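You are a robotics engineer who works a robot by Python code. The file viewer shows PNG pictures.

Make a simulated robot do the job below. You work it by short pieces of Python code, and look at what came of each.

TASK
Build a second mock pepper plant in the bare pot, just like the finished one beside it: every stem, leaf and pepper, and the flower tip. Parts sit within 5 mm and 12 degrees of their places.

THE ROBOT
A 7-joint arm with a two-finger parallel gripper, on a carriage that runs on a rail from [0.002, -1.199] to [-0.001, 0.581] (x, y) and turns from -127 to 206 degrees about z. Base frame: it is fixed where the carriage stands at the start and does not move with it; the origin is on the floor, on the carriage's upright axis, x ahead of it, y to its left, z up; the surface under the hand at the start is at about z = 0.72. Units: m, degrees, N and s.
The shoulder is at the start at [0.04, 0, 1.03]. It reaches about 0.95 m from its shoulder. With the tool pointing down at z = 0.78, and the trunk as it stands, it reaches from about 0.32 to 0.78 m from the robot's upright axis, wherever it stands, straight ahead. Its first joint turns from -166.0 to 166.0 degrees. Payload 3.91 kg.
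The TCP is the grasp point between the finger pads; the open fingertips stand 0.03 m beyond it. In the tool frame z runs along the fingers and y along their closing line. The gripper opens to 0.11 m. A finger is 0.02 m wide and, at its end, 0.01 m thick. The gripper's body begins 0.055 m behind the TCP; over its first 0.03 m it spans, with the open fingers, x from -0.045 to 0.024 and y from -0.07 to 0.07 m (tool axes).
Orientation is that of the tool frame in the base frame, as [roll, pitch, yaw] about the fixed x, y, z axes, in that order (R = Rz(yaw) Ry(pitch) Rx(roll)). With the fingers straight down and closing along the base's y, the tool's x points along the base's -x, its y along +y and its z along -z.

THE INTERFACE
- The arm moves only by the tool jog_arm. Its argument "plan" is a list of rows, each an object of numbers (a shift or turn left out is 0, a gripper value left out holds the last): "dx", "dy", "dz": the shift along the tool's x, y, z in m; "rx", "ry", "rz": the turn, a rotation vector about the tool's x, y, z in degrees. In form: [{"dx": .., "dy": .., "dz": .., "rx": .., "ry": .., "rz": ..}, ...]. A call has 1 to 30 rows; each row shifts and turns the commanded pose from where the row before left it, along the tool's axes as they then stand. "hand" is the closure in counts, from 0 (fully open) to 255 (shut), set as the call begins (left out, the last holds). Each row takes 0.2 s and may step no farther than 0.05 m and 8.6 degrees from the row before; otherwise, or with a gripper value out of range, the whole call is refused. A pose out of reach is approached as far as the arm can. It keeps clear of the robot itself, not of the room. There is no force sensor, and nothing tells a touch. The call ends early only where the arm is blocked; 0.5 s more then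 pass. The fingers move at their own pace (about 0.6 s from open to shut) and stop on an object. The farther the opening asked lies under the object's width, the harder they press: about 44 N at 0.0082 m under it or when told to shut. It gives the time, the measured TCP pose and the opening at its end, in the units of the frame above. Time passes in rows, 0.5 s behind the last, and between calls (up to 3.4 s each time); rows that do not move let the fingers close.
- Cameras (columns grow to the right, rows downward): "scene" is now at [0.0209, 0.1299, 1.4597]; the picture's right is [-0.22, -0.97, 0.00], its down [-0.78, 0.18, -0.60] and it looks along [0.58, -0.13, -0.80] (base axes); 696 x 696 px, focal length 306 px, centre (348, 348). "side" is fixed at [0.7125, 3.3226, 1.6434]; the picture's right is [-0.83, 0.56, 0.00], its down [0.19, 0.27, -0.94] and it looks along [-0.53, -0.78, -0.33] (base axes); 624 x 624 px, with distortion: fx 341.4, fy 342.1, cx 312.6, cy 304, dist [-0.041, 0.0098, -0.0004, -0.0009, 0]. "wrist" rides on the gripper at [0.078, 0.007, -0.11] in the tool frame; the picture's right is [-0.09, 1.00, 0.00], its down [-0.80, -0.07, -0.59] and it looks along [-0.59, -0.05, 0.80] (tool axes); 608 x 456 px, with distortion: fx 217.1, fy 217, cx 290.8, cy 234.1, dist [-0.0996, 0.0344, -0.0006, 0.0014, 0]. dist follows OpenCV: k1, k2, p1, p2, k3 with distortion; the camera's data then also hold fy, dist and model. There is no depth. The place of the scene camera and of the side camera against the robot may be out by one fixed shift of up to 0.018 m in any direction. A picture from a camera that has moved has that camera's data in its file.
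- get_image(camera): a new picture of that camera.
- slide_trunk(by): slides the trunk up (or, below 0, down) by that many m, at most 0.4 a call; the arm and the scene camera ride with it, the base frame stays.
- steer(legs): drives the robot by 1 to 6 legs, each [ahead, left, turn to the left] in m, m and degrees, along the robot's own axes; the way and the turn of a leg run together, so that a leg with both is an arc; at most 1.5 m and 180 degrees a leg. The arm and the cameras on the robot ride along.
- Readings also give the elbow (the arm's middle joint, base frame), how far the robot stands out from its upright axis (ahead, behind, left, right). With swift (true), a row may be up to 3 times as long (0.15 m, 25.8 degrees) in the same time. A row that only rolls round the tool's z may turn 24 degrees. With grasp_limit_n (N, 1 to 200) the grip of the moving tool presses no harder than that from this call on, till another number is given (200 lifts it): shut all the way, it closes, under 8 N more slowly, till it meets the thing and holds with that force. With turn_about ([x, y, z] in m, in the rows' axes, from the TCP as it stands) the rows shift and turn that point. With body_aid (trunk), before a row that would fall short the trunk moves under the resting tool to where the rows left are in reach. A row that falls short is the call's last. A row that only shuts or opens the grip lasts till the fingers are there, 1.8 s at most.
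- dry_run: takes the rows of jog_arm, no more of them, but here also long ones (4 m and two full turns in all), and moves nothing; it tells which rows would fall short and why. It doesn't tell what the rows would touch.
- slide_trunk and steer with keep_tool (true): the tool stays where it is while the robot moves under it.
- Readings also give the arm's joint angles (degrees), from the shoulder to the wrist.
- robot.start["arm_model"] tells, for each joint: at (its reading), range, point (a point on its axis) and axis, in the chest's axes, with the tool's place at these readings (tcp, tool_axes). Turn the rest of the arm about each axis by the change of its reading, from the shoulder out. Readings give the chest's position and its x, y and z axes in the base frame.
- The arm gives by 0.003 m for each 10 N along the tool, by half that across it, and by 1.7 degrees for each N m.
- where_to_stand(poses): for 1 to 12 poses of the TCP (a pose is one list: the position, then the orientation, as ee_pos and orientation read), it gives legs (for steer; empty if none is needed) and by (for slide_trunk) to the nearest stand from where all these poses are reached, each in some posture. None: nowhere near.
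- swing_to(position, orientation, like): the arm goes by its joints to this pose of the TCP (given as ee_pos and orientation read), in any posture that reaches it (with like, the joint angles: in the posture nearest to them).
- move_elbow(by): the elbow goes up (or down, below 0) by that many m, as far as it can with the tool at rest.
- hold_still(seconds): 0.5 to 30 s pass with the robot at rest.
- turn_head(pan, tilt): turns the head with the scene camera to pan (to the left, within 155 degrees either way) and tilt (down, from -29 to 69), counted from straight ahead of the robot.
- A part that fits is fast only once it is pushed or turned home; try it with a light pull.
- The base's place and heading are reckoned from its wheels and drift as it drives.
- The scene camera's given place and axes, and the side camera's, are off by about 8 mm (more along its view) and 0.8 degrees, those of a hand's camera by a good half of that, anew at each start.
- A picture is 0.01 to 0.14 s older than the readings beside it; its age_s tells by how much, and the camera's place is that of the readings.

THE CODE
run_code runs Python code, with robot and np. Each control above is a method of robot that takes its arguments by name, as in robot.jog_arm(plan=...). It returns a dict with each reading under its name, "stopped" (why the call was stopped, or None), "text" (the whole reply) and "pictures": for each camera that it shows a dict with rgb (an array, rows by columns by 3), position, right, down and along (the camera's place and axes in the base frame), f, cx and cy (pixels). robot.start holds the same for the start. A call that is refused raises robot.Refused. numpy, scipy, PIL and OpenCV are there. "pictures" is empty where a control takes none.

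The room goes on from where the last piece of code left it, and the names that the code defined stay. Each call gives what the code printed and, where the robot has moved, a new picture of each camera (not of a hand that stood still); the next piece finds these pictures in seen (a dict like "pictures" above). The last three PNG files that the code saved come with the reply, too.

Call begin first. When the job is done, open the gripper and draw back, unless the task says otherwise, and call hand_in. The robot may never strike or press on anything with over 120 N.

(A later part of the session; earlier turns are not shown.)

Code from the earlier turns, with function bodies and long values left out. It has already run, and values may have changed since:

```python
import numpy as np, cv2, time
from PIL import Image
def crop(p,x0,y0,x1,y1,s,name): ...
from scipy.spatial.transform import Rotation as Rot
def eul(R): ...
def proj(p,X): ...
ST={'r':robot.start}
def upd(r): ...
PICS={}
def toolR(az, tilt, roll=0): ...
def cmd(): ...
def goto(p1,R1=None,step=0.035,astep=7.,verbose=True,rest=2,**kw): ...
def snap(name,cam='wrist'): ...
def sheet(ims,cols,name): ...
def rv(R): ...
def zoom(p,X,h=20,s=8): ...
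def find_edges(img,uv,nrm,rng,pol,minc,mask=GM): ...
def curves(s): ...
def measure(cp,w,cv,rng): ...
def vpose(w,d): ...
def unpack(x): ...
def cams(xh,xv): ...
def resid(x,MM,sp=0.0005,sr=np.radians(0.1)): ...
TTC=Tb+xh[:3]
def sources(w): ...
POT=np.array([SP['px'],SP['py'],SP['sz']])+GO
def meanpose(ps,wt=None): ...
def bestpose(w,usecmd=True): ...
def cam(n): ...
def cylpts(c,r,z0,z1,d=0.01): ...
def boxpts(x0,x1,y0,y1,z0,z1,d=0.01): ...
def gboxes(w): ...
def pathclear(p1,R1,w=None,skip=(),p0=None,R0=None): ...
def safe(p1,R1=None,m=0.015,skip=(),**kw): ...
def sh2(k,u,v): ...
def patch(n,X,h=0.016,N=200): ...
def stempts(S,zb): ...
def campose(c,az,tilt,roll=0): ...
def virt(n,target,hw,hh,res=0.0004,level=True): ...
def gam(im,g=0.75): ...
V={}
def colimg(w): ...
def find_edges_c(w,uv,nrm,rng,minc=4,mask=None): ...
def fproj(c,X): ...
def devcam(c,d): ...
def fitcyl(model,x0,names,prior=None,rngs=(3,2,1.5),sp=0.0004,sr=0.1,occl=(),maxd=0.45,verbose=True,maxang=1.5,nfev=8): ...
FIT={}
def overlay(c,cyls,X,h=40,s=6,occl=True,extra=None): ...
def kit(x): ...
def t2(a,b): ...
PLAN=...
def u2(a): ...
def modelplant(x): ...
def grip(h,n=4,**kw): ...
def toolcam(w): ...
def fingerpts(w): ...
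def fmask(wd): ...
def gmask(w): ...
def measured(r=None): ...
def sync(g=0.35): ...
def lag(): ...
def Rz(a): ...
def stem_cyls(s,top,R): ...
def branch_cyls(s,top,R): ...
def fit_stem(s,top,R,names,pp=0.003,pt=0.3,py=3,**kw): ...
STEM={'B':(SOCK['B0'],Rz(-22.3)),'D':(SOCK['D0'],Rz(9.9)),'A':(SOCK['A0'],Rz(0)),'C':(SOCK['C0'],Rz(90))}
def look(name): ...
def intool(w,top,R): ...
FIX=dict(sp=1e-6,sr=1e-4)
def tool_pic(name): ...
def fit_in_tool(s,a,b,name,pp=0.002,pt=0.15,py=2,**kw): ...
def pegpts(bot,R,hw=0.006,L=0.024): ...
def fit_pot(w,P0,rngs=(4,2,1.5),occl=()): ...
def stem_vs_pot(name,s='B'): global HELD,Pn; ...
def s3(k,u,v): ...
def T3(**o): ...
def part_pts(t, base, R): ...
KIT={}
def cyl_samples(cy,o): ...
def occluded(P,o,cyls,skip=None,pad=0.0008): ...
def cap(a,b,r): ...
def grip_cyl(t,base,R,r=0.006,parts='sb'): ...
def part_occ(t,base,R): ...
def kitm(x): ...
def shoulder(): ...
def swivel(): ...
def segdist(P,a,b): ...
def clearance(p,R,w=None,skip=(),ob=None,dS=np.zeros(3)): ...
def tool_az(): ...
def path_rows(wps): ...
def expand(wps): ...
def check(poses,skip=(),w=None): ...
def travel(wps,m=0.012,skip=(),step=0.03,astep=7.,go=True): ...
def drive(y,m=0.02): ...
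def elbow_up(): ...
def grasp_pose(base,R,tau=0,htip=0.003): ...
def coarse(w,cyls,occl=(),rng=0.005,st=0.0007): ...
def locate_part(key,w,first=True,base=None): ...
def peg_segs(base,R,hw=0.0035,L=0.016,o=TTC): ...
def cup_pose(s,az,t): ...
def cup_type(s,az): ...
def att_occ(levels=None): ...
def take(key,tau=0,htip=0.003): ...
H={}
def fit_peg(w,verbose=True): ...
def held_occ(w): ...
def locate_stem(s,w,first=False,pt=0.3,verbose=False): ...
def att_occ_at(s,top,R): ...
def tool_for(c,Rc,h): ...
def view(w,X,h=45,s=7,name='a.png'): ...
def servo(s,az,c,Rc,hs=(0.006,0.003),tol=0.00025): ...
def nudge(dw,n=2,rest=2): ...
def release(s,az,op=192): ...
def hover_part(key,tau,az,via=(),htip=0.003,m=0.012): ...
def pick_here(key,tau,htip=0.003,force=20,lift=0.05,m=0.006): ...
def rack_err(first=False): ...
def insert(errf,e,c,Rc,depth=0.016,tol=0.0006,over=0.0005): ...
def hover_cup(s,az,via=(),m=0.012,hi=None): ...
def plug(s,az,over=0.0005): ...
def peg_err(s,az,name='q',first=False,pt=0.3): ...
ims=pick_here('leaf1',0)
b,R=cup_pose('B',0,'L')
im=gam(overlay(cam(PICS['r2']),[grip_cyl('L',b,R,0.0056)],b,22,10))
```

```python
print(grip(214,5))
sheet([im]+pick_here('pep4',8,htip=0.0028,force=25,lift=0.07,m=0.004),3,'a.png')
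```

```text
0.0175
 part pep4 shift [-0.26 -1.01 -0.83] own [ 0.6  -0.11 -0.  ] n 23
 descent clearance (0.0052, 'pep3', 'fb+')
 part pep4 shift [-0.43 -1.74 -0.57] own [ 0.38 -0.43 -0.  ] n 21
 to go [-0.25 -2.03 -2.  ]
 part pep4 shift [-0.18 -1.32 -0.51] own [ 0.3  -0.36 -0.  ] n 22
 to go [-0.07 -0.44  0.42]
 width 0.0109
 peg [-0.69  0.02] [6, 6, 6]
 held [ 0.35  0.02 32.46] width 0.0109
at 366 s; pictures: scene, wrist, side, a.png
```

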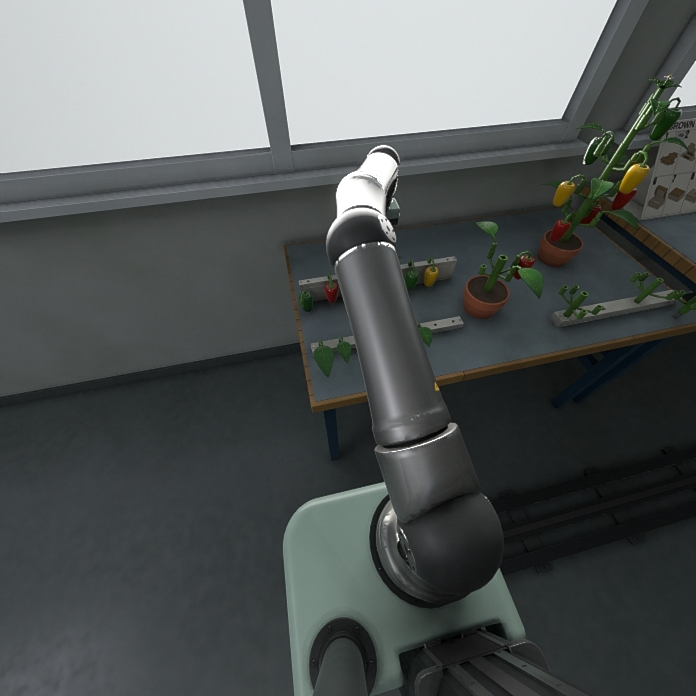

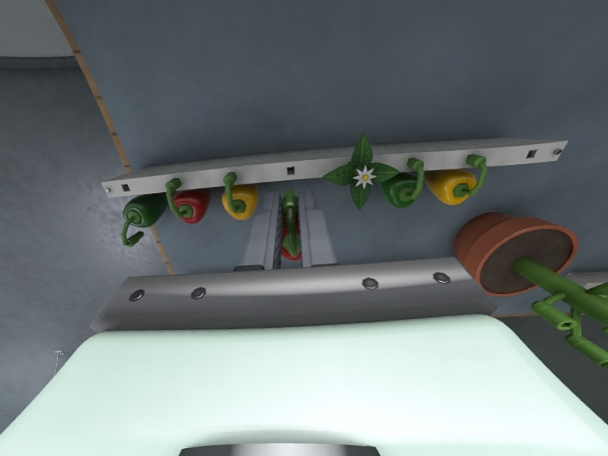

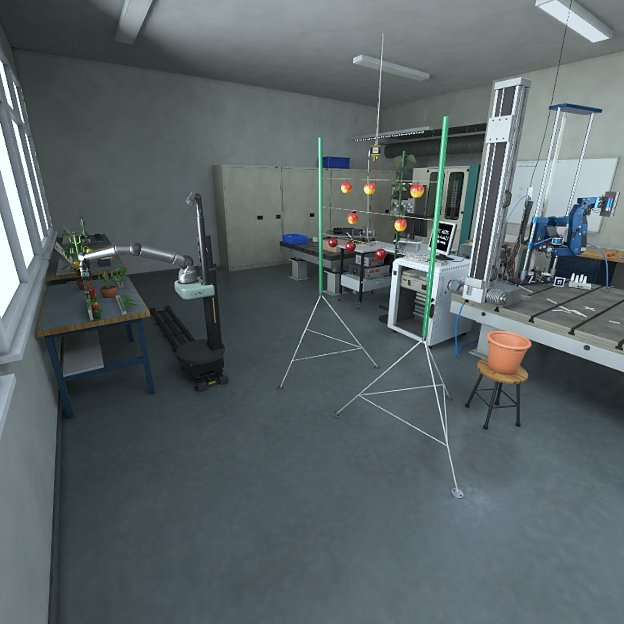

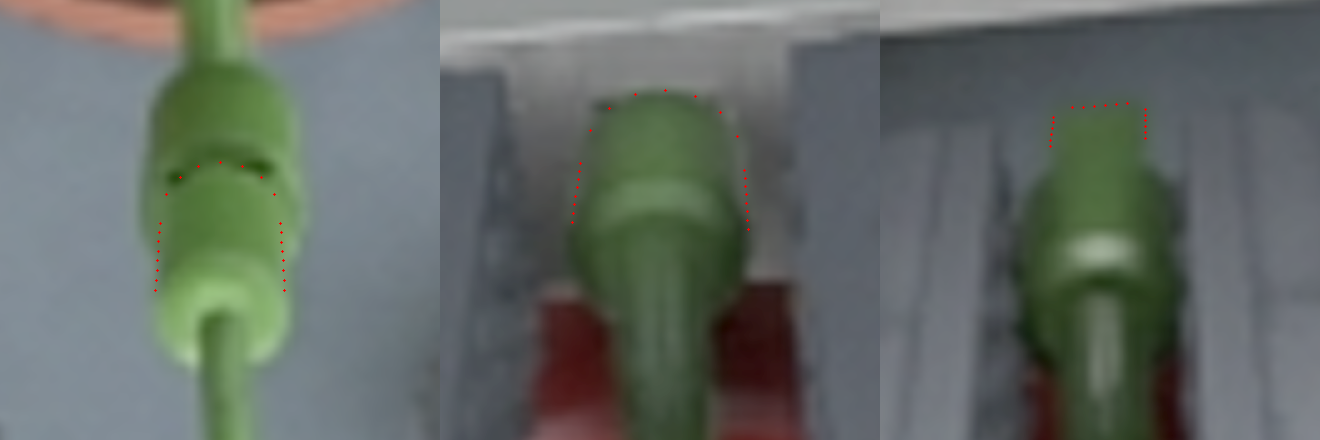

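```python
travel([([0.72,0.385,1.0],-179.8,-8),([0.58,0.52,1.07],0,-8)])
drive(0.15)
im=hover_cup('B',90,hi=1.07)
sheet([im]+plug('B',90),3,'a.png')
```

```text
clear (0.027, 'pep3', 'held') q [-12.6, 29.4, -15.5, 78.8, 7.5, 81.0, -3.6] pos [0.5809, 0.5199, 1.0709]
base [-0.0017, 0.1477, -0.6] (0.0805, 'stemB', 'held')
clear (0.0759, 'stemB', 'held') q [-0.1, 27.6, 0.2, 80.5, -8.5, 72.0, -87.6] pos [0.6033, 0.1162, 1.07]
 peg [-1.22  0.43] [6, 6, 6]
clear (0.0106, 'stemB', 'held') q [-0.1, 33.0, 0.2, 89.2, -9.5, 58.1, -85.1] pos [0.6028, 0.1162, 0.9648]
 e [-0.1, -0.1, 22.0] [-0.1, 0.2, -0.7]; e [-0.2, 0.1, 7.6] [-0.1, -0.1, 0.2]; e [0.8, -0.2, 5.3] [-0.1, 0.1, 0.3]; e [-0.2, 0.2, 1.5] [-0.2, 0.3, 0.3]; e [-0.3, 0.3, -0.7] [-0.2, 0.4, 0.3]; e [0.0, 0.1, -2.7] [-0.2, 0.3, 0.3]; e [0.0, 0.3, -2.4] [-0.2, -0.3, 0.4];Traceback (most recent call last):
  File "code61", line 5, in <module>
    sheet([im]+plug('B',90),3,'a.png')
               ~~~~^^^^^^^^
  File "code57", line 13, in plug
    e,c,Rc,w=insert(lambda:peg_err(s,az),e,c,Rc,over=over); im0=view(w,c,22,8,None)
             ~~~~~~^^^^^^^^^^^^^^^^^^^^^^^^^^^^^^^^^^^^^^^
  File "code55", line 17, in insert
    nudge(Rc[:,2]*(lg+0.001)); raise RuntimeError(f'resistance at {z} lag {lg}')
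                               ^^^^^^^^^^^^^^^^^^^^^^^^^^^^^^^^^^^^^^^^^^^^^^^^^
RuntimeError: resistance at -0.008 lag 0.005570593876667184
at 390 s; pictures: scene, wrist, side
```

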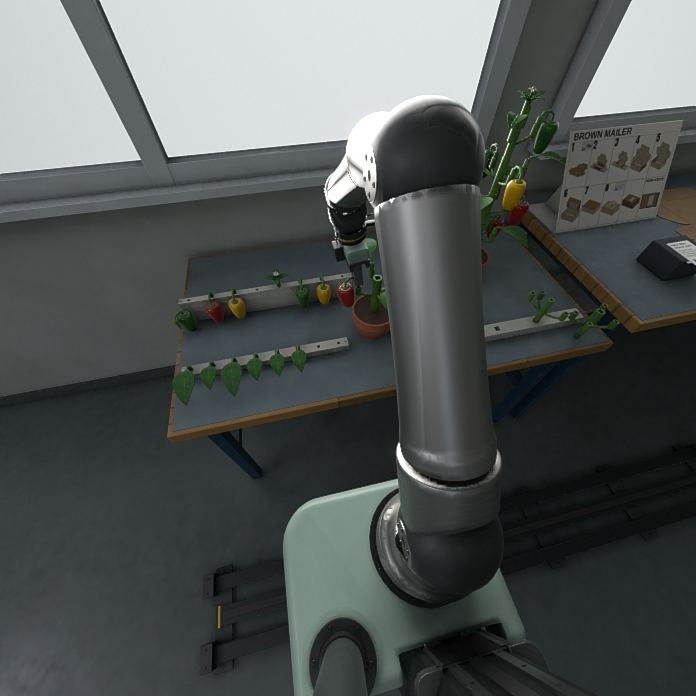

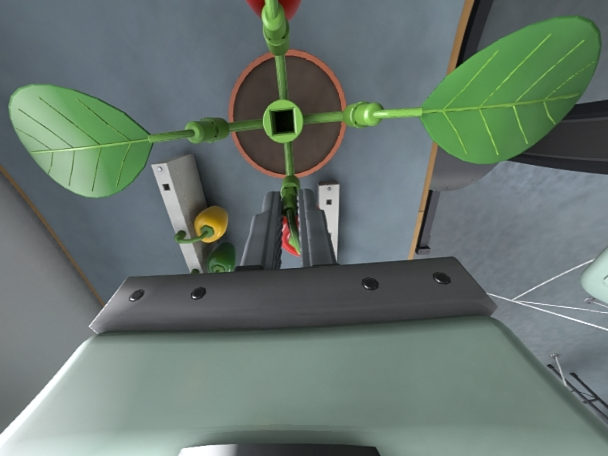

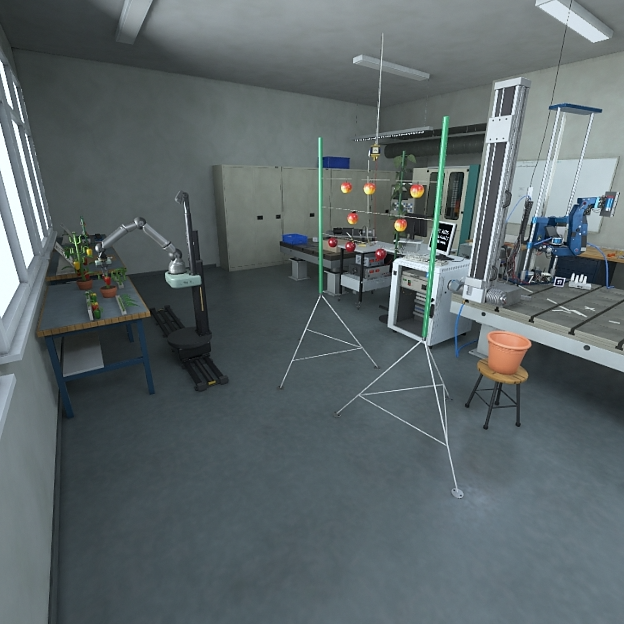

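```python
w=look('dbg'); print(ST['r']['gripper_width'],[PICS[n]['w'] for n in ('p4','h1','q')])
sheet([gam(zoom(toolcam(PICS[n]),[-0.008,0,0.025],45,5),0.6) for n in ('p4','h1','dbg')],3,'a.png')
s=snap('sdbg','scene'); crop(s,320,250,400,330,8,'b.png')
```

```text
0.0107 [0.0109, 0.0107, 0.0107]
at 390 s; pictures: a.png, b.png
```

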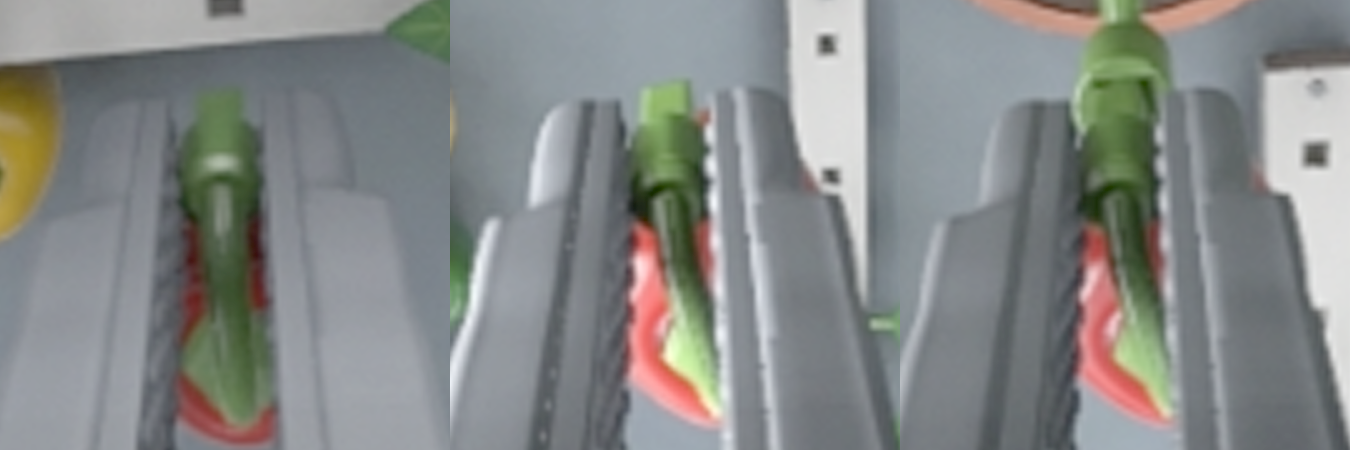

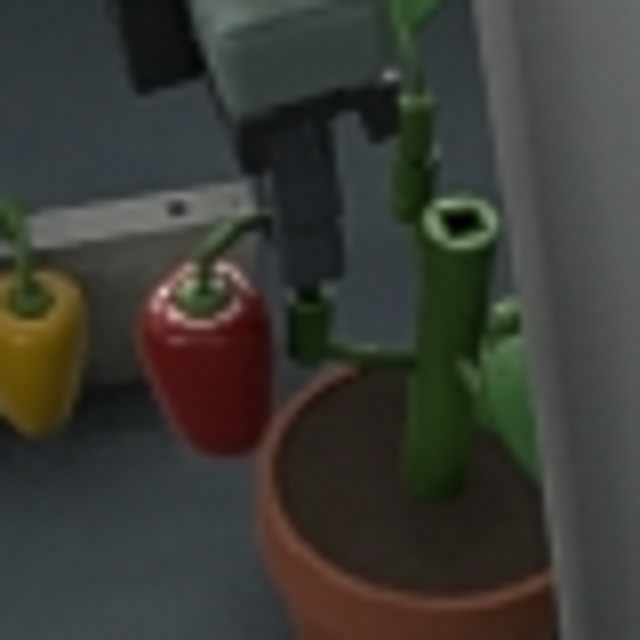

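```python
nudge([0,0,0.008],4); sync(1.0); goto(cmd()[0]+[0,0,0.09],step=0.01,verbose=False)
w=look('d0'); fit_peg(w)
upd(robot.hold_still(seconds=10)); w=look('d1'); fit_peg(w); print(ST['r']['gripper_width'])
sheet([gam(zoom(toolcam(PICS[n]),[-0.008,0,0.025],45,5),0.6) for n in ('h1','d0','d1')],3,'a.png')
V['l8']=virt('l8',[0.70,0.61,0.77],0.045,0.06,0.00015); V['l9']=virt('l9',[0.70,0.61,0.77],0.045,0.06,0.00015)
sheet([gam(V[n]['rgb']) for n in ('l8','l9')],2,'b.png')
```

```text
peg [-0.04 -0.  ] [6, 6, 6]
 peg [-0.06 -0.01] [6, 6, 6]
0.0107
at 404 s; pictures: scene, wrist, side, a.png, b.png
```

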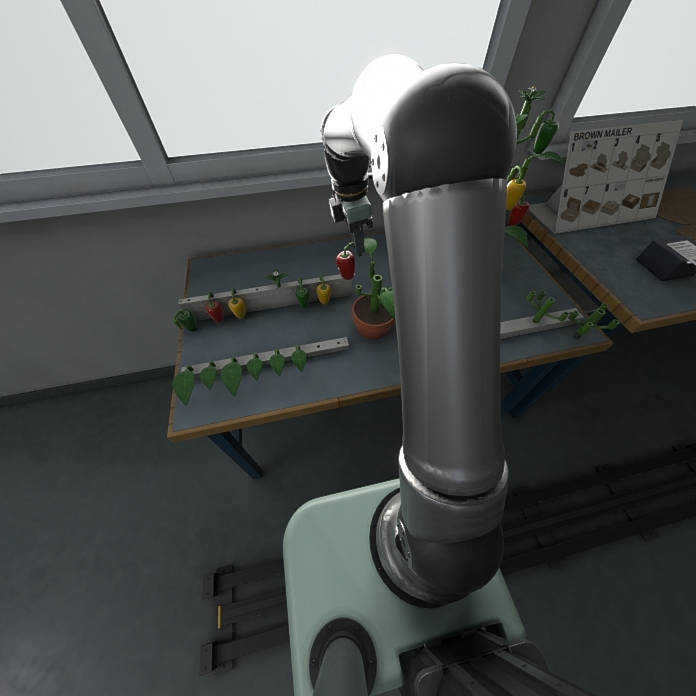

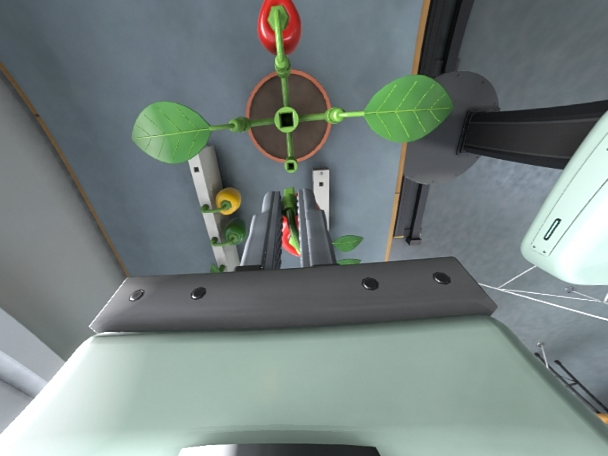

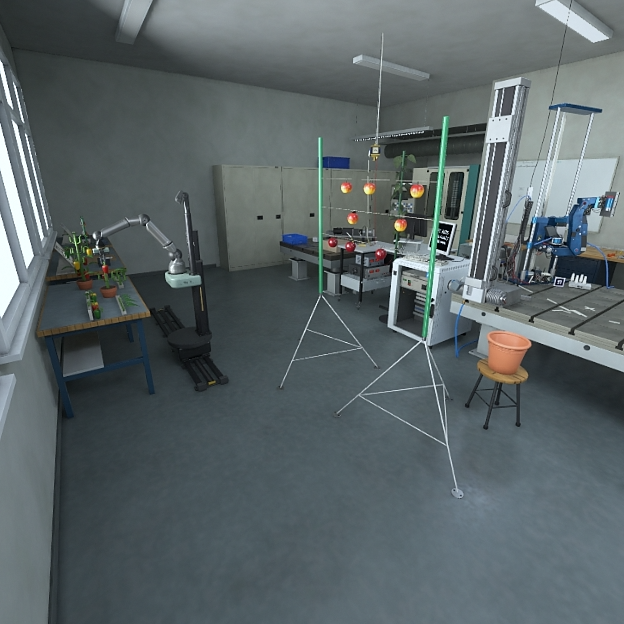

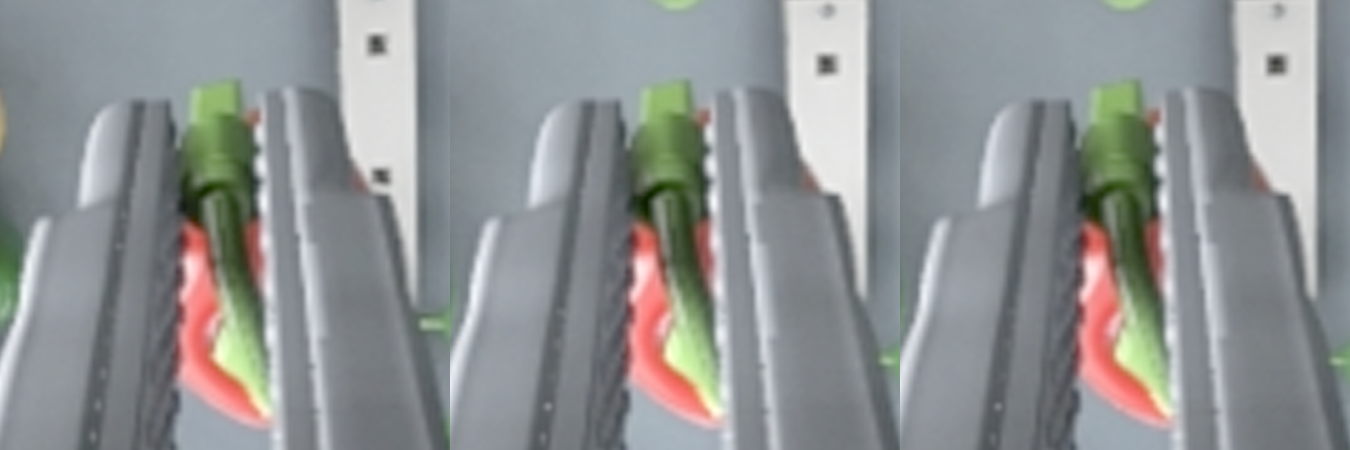

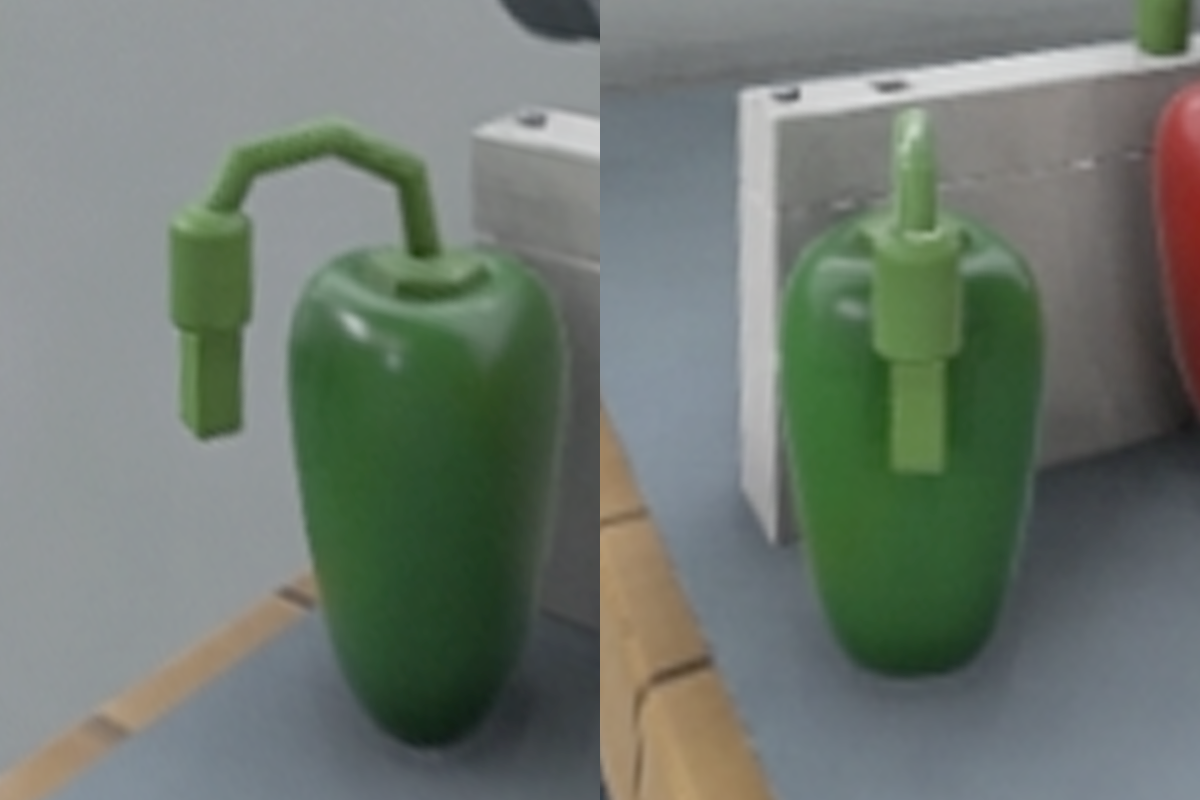

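```python
def seg_cyl(a,b,r,ns=5,rb=None): 
    L=np.linalg.norm(a-b); return dict(top=a,ax=(a-b)/L,r=r,rb=r if rb is None else rb,h=L,parts='s',ns=ns)
PM=np.array([0.005,0.023,0.019,0.028,0.033,0.021,0.036,0.002,0.0026,0.036,0.0195,0.0185,0.0155,0.012])
def pep_model(base,R,m=None,body=True):
    m=PM if m is None else m; W_=lambda x,z:base+R@np.array([x,0,z])
    N=[W_(0,0.015),W_(m[0],m[1]),W_(m[2],m[3]),W_(m[4],m[5]),W_(m[6],m[7])]
    o=[seg_cyl(a,b,m[8]) for a,b in zip(N[:-1],N[1:])]+[grip_cyl('red',base,R,0.0058)]
    if body:
        zs=[-0.010,-0.025,-0.045,-0.060]
        for i in range(3): o.append(seg_cyl(W_(m[9],zs[i]),W_(m[9],zs[i+1]),m[10+i],6,m[11+i]))
    return o
P0={k:KIT[k] for k in ('pep1','pep2','pep5','pep6','pep7')}; ks=list(P0)
def mdl(x):
    o=[]
    for i,k in enumerate(ks):
        y=x[14+5*i:19+5*i]; o+=pep_model(P0[k]['base']+y[:3],P0[k]['R']@Rot.from_euler('zy',y[3:]*10).as_matrix(),x[:14])
    return o
pr=np.r_[np.full(14,0.003),np.concatenate([[0.001,0.001,0.0005,0.005,0.0002 if k=='pep7' else 0.003] for k in ks])]; pr[7]=1e-5
oc=[dict(top=P0[k]['base']+P0[k]['R']@[0.036,0,0.001],r=0.017,h=0.012) for k in ks]+sum([part_occ(t,np.array([0.7592,y,0.8]),Rz(180)) for t,y in (('red',0.1216),('red',0.3859),('flower',0.32))],[])
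x=fitcyl(mdl,np.r_[PM,np.zeros(25)],['l3','l4','l5','l6','l7','l8','l9'],prior=pr,occl=oc,rngs=(2.5,2,1.5,1.5),maxd=0.33)
PM=x[:14].copy(); print((PM*1e3).round(1))
for i,k in enumerate(ks): y=x[14+5*i:19+5*i]; print(k,(y[:3]*1e3).round(1),np.degrees(y[3:]*10).round(1))
y=x[34:39]; KIT['pep7']['base']=KIT['pep7']['base']+y[:3]; KIT['pep7']['R']=KIT['pep7']['R']@Rz(np.degrees(y[3]*10))
sheet([gam(overlay(FIT['cams'][n],FIT['cyls'],KIT[k]['base']+KIT[k]['R']@[0.02,0,-0.015],55,5))[::-1,::-1] for n,k in (('l8','pep7'),('l7','pep1'))],2,'a.png')
```

```text
fit n 1042 med px 0.201
[ 5.9 21.5 19.4 23.2 32.8 16.1 35.3  2.   2.7 38.6 18.6 18.3 14.7 12. ]
pep1 [-0.  -0.1  0.3] [-0.1  2. ]
pep2 [ 0.3 -0.   0.2] [0.3 2.1]
pep5 [ 0.3 -0.1 -0. ] [-0.1  1.6]
pep6 [ 0.5 -0.2  0.3] [-0.2  2.2]
pep7 [0.4 0.2 0.1] [-1.3  0. ]
at 404 s; pictures: a.png
```

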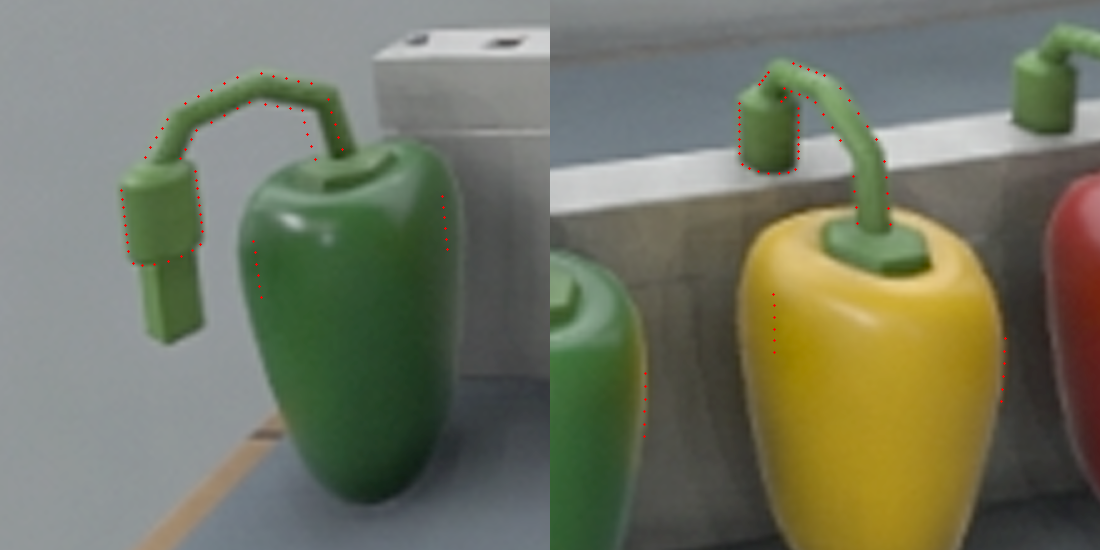

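```python
PM[:9]=[0.006,0.0215,0.020,0.0235,0.0342,0.016,0.0372,0.002,0.0026]
def mdl(x):
    o=[]
    for i,k in enumerate(ks):
        y=x[9+5*i:14+5*i]; o+=pep_model(P0[k]['base']+y[:3],P0[k]['R']@Rot.from_euler('zy',y[3:]*10).as_matrix(),x[:9],False)
    return o
pr=np.r_[np.full(9,0.002),np.concatenate([[0.001,0.001,0.0005,0.005,0.0002 if k=='pep7' else 0.003] for k in ks])]; pr[7]=1e-5
x=fitcyl(mdl,np.r_[PM[:9],np.zeros(25)],['l3','l4','l5','l6','l7','l8','l9'],prior=pr,occl=oc,rngs=(2,1.5,1.5),maxd=0.33)
PM[:9]=x[:9]; print((PM*1e3).round(1))
for i,k in enumerate(ks): y=x[9+5*i:14+5*i]; print(k,(y[:3]*1e3).round(1),np.degrees(y[3:]*10).round(1))
y=x[29:34]; KIT['pep7']['base']=KIT['pep7']['base']+y[:3]; KIT['pep7']['R']=KIT['pep7']['R']@Rz(np.degrees(y[3]*10))
ims=[gam(overlay(FIT['cams']['l8'],FIT['cyls'],KIT['pep7']['base']+KIT['pep7']['R']@[0.02,0,0.005],30,8))[::-1,::-1]]
def peg_full(base,R,hw=0.0035,L=0.016):
    C=[base+R@[sx*hw,sy*hw,0] for sx,sy in ((-1,-1),(-1,1),(1,1),(1,-1))]; dn=-R[:,2]
    v=R.T@(TTC-base); S=[dict(kind='seg',a=C[0]+dn*L+(C[1]-C[0])*0.2,b=C[0]+dn*L+(C[1]-C[0])*0.8,n=6)]
    for i in ((3 if v[1]<-hw else 0),(2 if v[1]>hw else 1)): S.append(dict(kind='seg',a=C[i]+dn*0.009,b=C[i]+dn*(L-0.001),n=6))
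    return S
def fit_held(w,b0,R0,init=(0,0,0),sd=(2,3,6),sp=0.0006,rngs=(2.5,2,1.5,1.5),t=None):
    t=t or H['t']; tp=dict(w); tp['pose']=(np.zeros(3),np.eye(3)); tp['mask']=cv2.erode(fmask(w['w']+0.001),np.ones((3,3),np.uint8))
    cc=np.array([0,0,0.008]); R1=R0@Rot.from_euler('xyz',init,degrees=True).as_matrix(); c0=b0+R0@cc
    def mk(x):
        R=R1@Rot.from_rotvec(x[3:]*10).as_matrix(); return c0+x[:3]-R@cc,R
    def model(x):
        b,R=mk(x); o=(pep_model(b,R,body=False) if t not in 'Ll' else leaf_model(b,R)); o[-1]['parts']='b'; return peg_full(b,R)+o
    x=fitcyl(model,np.zeros(6),[tp],prior=np.r_[sp,0.0003,sp,np.radians(sd)/10],rngs=rngs,verbose=False,**FIX)
    b,R=mk(x); print(' held: shift',(x[:3]*1e3).round(2),'rpy',eul(R0.T@R).round(1),'sd',np.degrees(FIT['sd'][3:]*10).round(1),'n',[len(m[1]) for m in FIT['MM'][0]])
    return b,R
G=toolR(0,-8); bn=np.array([0.0,0.1e-3,0.0325])
for n,ini in (('p4',(0,2,0)),('d1',(0,5,-10))):
    b,R=fit_held(PICS[n],bn,G.T,ini); ims.append(gam(overlay(FIT['cams'][n],FIT['cyls'],[-0.008,0,0.025],40,6,occl=False),0.6))
sheet(ims,3,'a.png')
```

```text
fit n 921 med px 0.187
[ 6.  21.4 19.8 23.2 33.  16.  35.4  2.   2.7 38.6 18.6 18.3 14.7 12. ]
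pep1 [ 0.  -0.   0.2] [-0.2  1.5]
pep2 [0.2 0.  0.3] [-0.1  1.7]
pep5 [ 0.4 -0.  -0.1] [-0.3  2.5]
pep6 [ 0.3 -0.1  0.1] [0.  2.1]
pep7 [-0.1 -0.3 -0.1] [-2.4 -0. ]
 held: shift [-0.46  0.23 -0.17] rpy [-1.3  2.  -1.3] sd [0.3 0.9 0.4] n [6, 6, 6, 5, 9, 7, 3]
 held: shift [-0.78  0.23 -0.28] rpy [ -4.1   5.1 -12.7] sd [0.4 0.8 0.5] n [6, 6, 9, 5, 3, 5]
at 404 s; pictures: a.png
```

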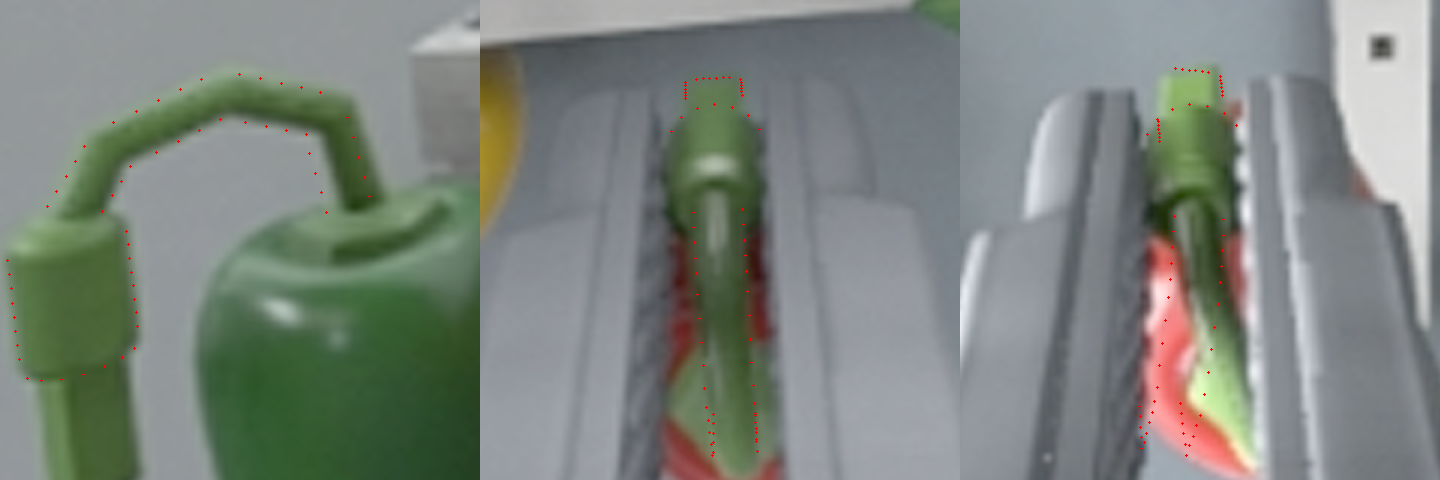

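```python
ims=[]
for ini in ((0,4,8),(0,7,12)):
    b,R=fit_held(PICS['d1'],bn,G.T,ini); ims.append(gam(overlay(FIT['cams']['d1'],FIT['cyls'],[-0.008,0,0.025],40,6,occl=False),0.6))
sheet(ims,2,'a.png')
travel([([0.50,0.25,1.15],90,-8),([0.30,0.36,1.36],90,-8)],step=0.02)
upd(robot.turn_head(pan=15,tilt=32)); s=snap('s3','scene'); w=look('d2')
p,Rt=w['pose']; V['s3']=None
sc=dict(s); u,v=proj(sc,p+Rt@[-0.02,0,0.04])[0]; print(u,v,s['position'])
Image.fromarray(gam(zoom(sc,p+Rt@[-0.02,0,0.04],70,6))).save('b.png')
```

```text
held: shift [-0.85  0.19 -0.33] rpy [3.1 6.3 8.4] sd [0.3 0.7 0.4] n [6, 6, 9, 8, 5, 6]
 held: shift [-0.92  0.19 -0.36] rpy [3.1 6.6 8.4] sd [0.3 0.7 0.4] n [6, 6, 9, 8, 5, 6]
clear (0.0577, 'stemB', 'held') q [-25.4, -2.1, 17.0, 73.3, -5.8, 113.9, -50.2] pos [0.2985, 0.3606, 1.3596]
365.6487279983424 364.2857087231081 [0.0438 0.3273 1.4988]
at 412 s; pictures: scene, wrist, side, a.png, b.png
```

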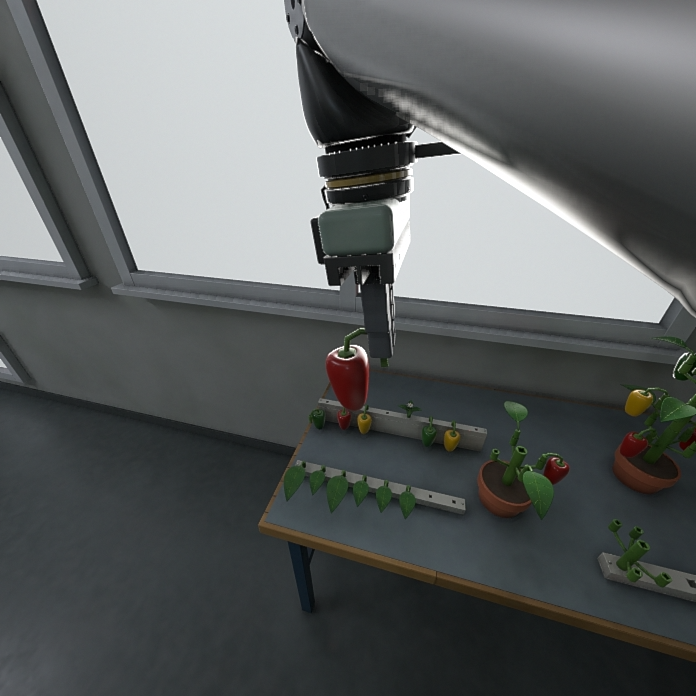

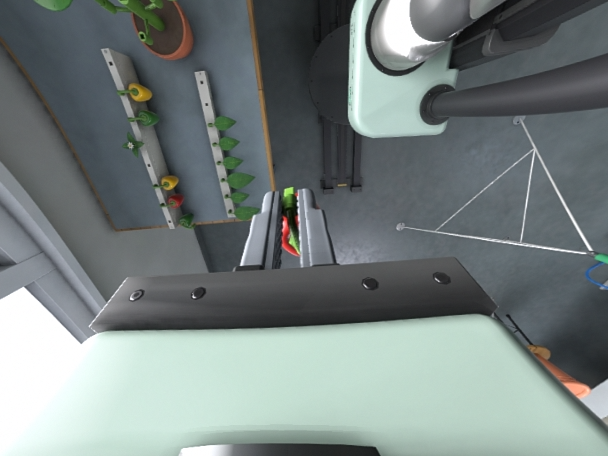

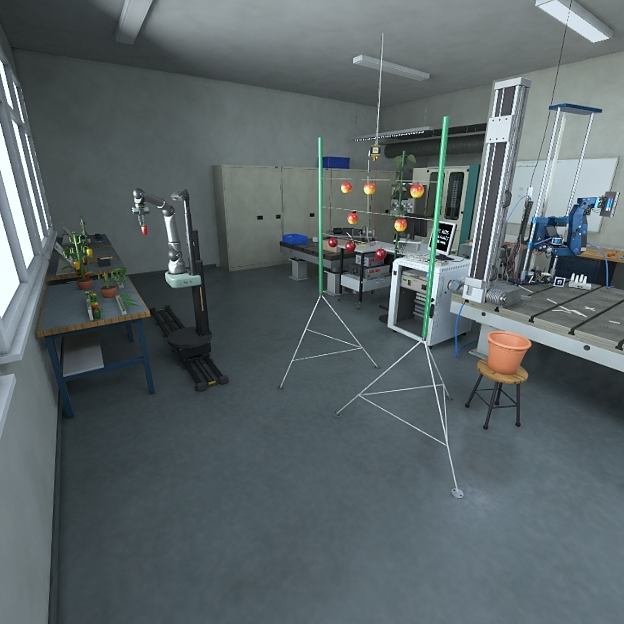

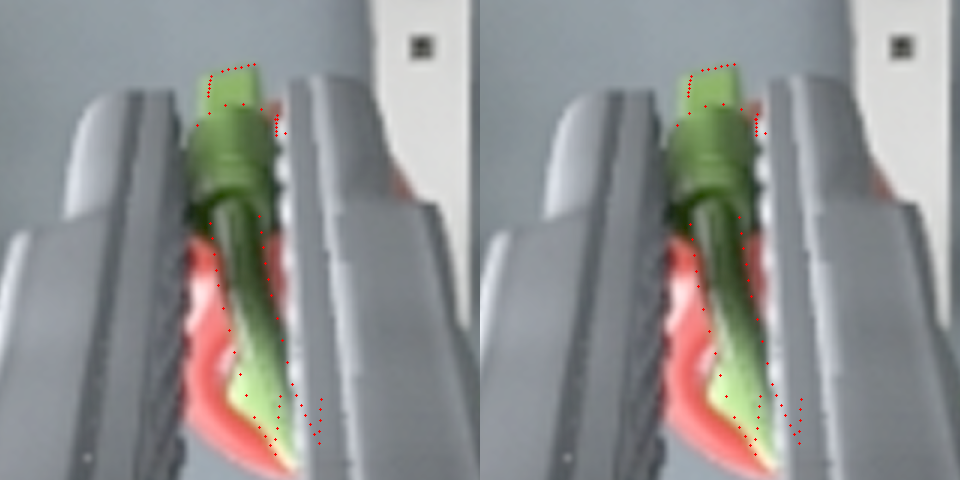

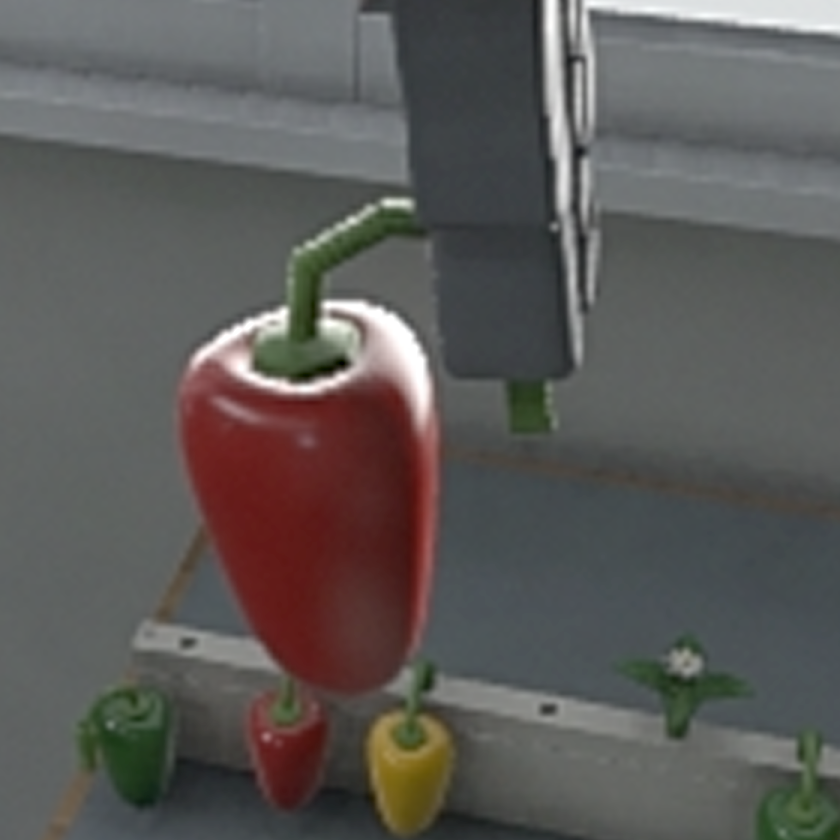

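```python
def peg_full(base,R,hw=0.0035,L=0.016):
    C=[base+R@[sx*hw,sy*hw,0] for sx,sy in ((-1,-1),(-1,1),(1,1),(1,-1))]; dn=-R[:,2]
    S=[dict(kind='seg',a=C[0]+dn*L+(C[1]-C[0])*0.2,b=C[0]+dn*L+(C[1]-C[0])*0.8,n=6)]
    for i in (0,1): S.append(dict(kind='seg',a=C[i]+dn*0.009,b=C[i]+dn*(L-0.001),n=6))
    return S
ims=[]
for n in ('d1','d2'):
    b,R=fit_held(PICS[n],bn+[0.0003,0,0],G.T,(0,6.5,11.5),sd=(0.7,1.5,3),rngs=(1.5,1.2,1.2)); ims.append(gam(overlay(FIT['cams'][n],FIT['cyls'],[-0.008,0,0.025],40,6,occl=False),0.6))
# overlay in the head camera, aligned on the finger tip
p,Rt=PICS['d2']['pose']
fp=np.array([[x_,0.0155,z] for x_ in (-0.01,0.01) for z in (0.03,0.02,0.01)])
bw,Rw=p+Rt@b,Rt@R
pts=np.r_[p+fp@Rt.T,np.array([bw+Rw@[x_,0,z] for x_,z in ((0,-0.016),(0,-0.012),(0,-0.008),(PM[2],PM[3]),(PM[4],PM[5]),(PM[6],PM[7]),(0.0365,-0.02),(0.0365,-0.04),(0.0365,-0.066))])]
uv=(proj(sc,pts)-[u-70,v-70])*6; print(uv.round(0))
im=gam(zoom(sc,p+Rt@[-0.02,0,0.04],70,6)).copy(); uv+=np.array([503,378])-uv[[0,3]].mean(0)
for a in uv: cv2.circle(im,(int(a[0]),int(a[1])),2,(255,255,0),-1)
ims.append(im[180:720,150:630]); sheet(ims,3,'a.png')
```

```text
held: shift [-1.08 -0.1  -0.41] rpy [ 0.9  6.1 13.5] sd [0.4 0.7 0.6] n [6, 4, 6, 4, 2, 5]
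 held: shift [-1.04  0.23 -0.39] rpy [ 0.2  6.2 12.4] sd [0.3 0.7 0.5] n [6, 6, 6, 2, 7, 3, 4]
[[455. 424.]
 [448. 371.]
 [442. 317.]
 [579. 428.]
 [575. 374.]
 [571. 319.]
 [537. 463.]
 [536. 444.]
 [535. 424.]
 [403. 274.]
 [326. 318.]
 [320. 389.]
 [327. 495.]
 [338. 583.]
 [352. 691.]]
at 412 s; pictures: a.png
```

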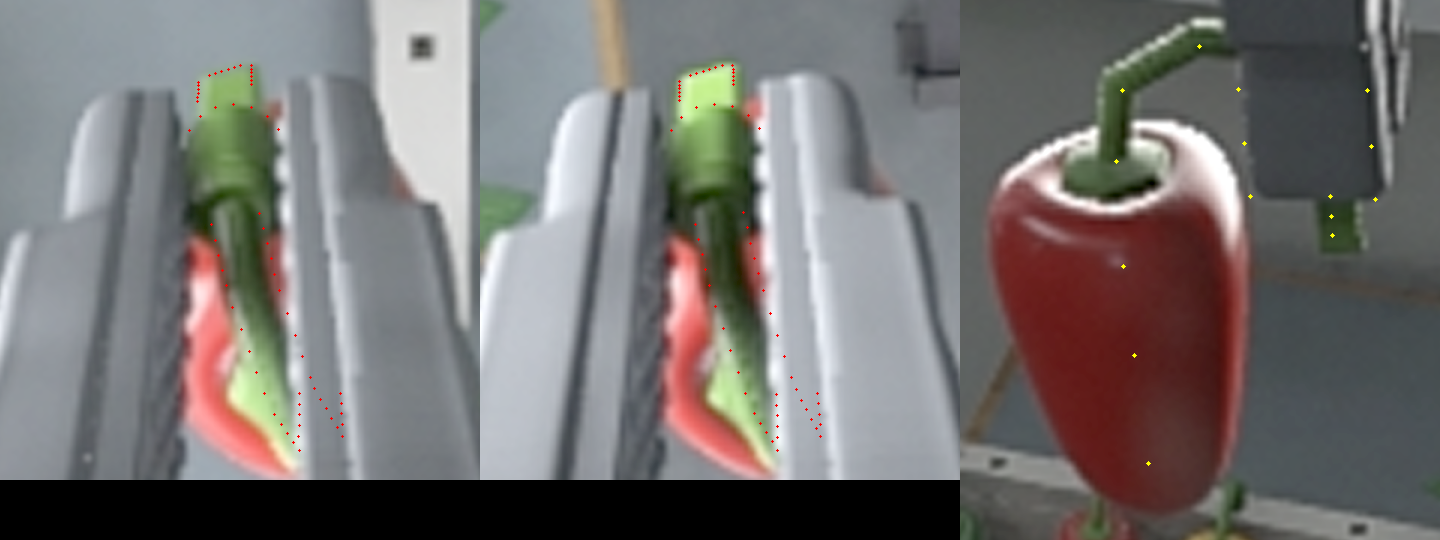

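```python
def set_held(b,R):
    H['base'],H['R']=b,R; P=np.r_[part_pts(H['t'],np.zeros(3),np.eye(3)),cylpts([0,0],0.005,-0.016,0,0.004)]; ST['held']=b+P@R.T
set_held(b,R); H['base']=fit_peg(PICS['d2'])
upd(robot.turn_head(pan=-12.8,tilt=53.5))
def hover_cup(s,az,via=(),m=0.012,hi=None):
    t=cup_type(s,az); assert t==H['t'],(t,H['t'])
    c,Rc=cup_pose(s,az,t); pt_,Rt_=tool_for(c,Rc,0.022)
    hi=hi or pt_[2]+(0.05 if t in 'Ll' else 0.10)
    travel(list(via)+[(np.r_[pt_[:2],hi],az,-H['tau'])],m=m,step=0.022,astep=5.5)
    w=look('h1'); b0=H['base']; H['base']=fit_peg(w); im=gam(overlay(toolcam(w),peg_segs(H['base'],H['R']),[-0.008,0,0.025],40,5))
    if np.linalg.norm(H['base']-b0)>0.0006: Image.fromarray(im).save('a.png'); raise RuntimeError('part moved in the fingers')
    locate_stem(s,w,True); c,Rc=cup_pose(s,az,t); pt_,Rt_=tool_for(c,Rc,0.022)
    safe(np.r_[pt_[:2],hi],Rt_,m=m,verbose=False); safe(pt_,Rt_,m=0.006,step=0.015,verbose=False)
    return im
im=hover_cup('B',90,via=[([0.50,0.25,1.15],90,-8)],hi=1.07)
sheet([im]+plug('B',90),3,'a.png')
```

```text
peg [-0.03 -0.01] [6, 6, 6]
clear (0.07, 'stemB', 'held') q [0.7, 27.5, 0.5, 80.4, -8.7, 71.9, -88.1] pos [0.6046, 0.1101, 1.0728]
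 peg [0.32 0.81] [6, 6, 6]
Traceback (most recent call last):
  File "code68", line 16, in <module>
    im=hover_cup('B',90,via=[([0.50,0.25,1.15],90,-8)],hi=1.07)
  File "code68", line 12, in hover_cup
    if np.linalg.norm(H['base']-b0)>0.0006: Image.fromarray(im).save('a.png'); raise RuntimeError('part moved in the fingers')
                                                                               ^^^^^^^^^^^^^^^^^^^^^^^^^^^^^^^^^^^^^^^^^^^^^^^
RuntimeError: part moved in the fingers
at 419 s; pictures: scene, wrist, side, a.png
```

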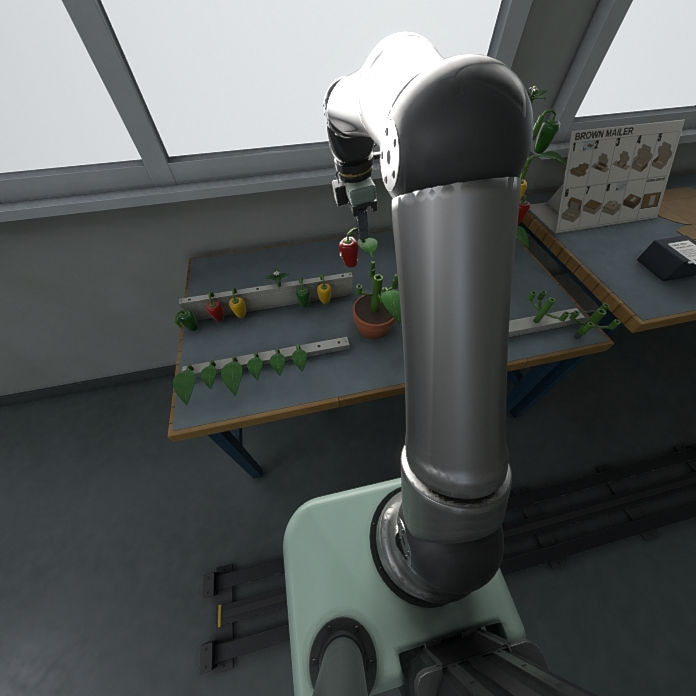

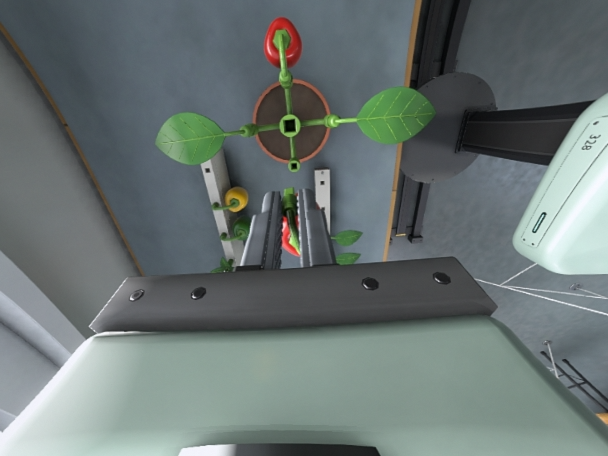

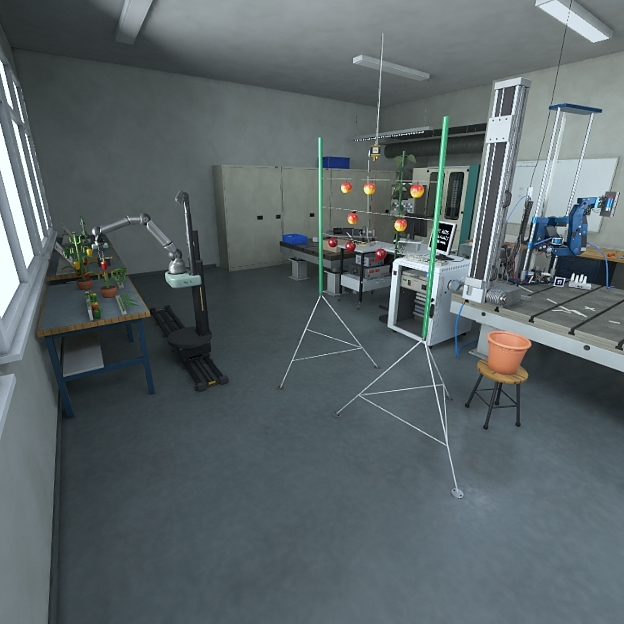

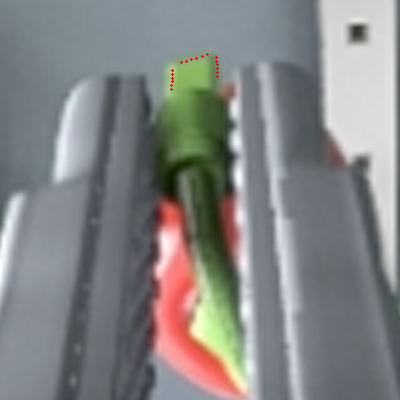

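```python
set_held(b+R@[0.0001,0.0001,0],R)
def finish_hover(s,az,m=0.012):
    t=cup_type(s,az); w=look('h1'); locate_stem(s,w,True); c,Rc=cup_pose(s,az,t); pt_,Rt_=tool_for(c,Rc,0.022)
    safe(np.r_[pt_[:2],cmd()[0][2]],Rt_,m=m,verbose=False); safe(pt_,Rt_,m=0.006,step=0.015,verbose=False)
finish_hover('B',90)
sheet(plug('B',90),3,'a.png')
```

```text
e [0.5, 0.5, 21.1] [-0.1, 0.4, 0.1]; e [0.0, -0.6, 8.0] [0.1, 0.0, -0.3]; e [0.1, 0.4, 5.8] [-0.0, 0.0, -0.2]; e [0.1, 0.3, 0.9] [0.0, 0.1, -0.2]; e [0.1, 0.2, -0.7] [0.0, -0.0, -0.2]; e [0.1, -0.0, -4.4] [0.0, 0.1, -0.3]; e [0.0, 0.1, -8.1] [0.0, 0.1, -0.4]; e [0.0, 0.1, -11.9] [-0.1, -0.0, -0.2]; e [-0.0, 0.1, -14.2] [-0.1, -0.2, 0.4]; e [-0.0, 0.1, -15.7] [-0.0, -0.1, 0.3]; final depth 15.7
open 0.0277
stem now [-0.1  0.   0.9] [0.05 0.05 0.48]
at 434 s; pictures: scene, wrist, side, a.png
```

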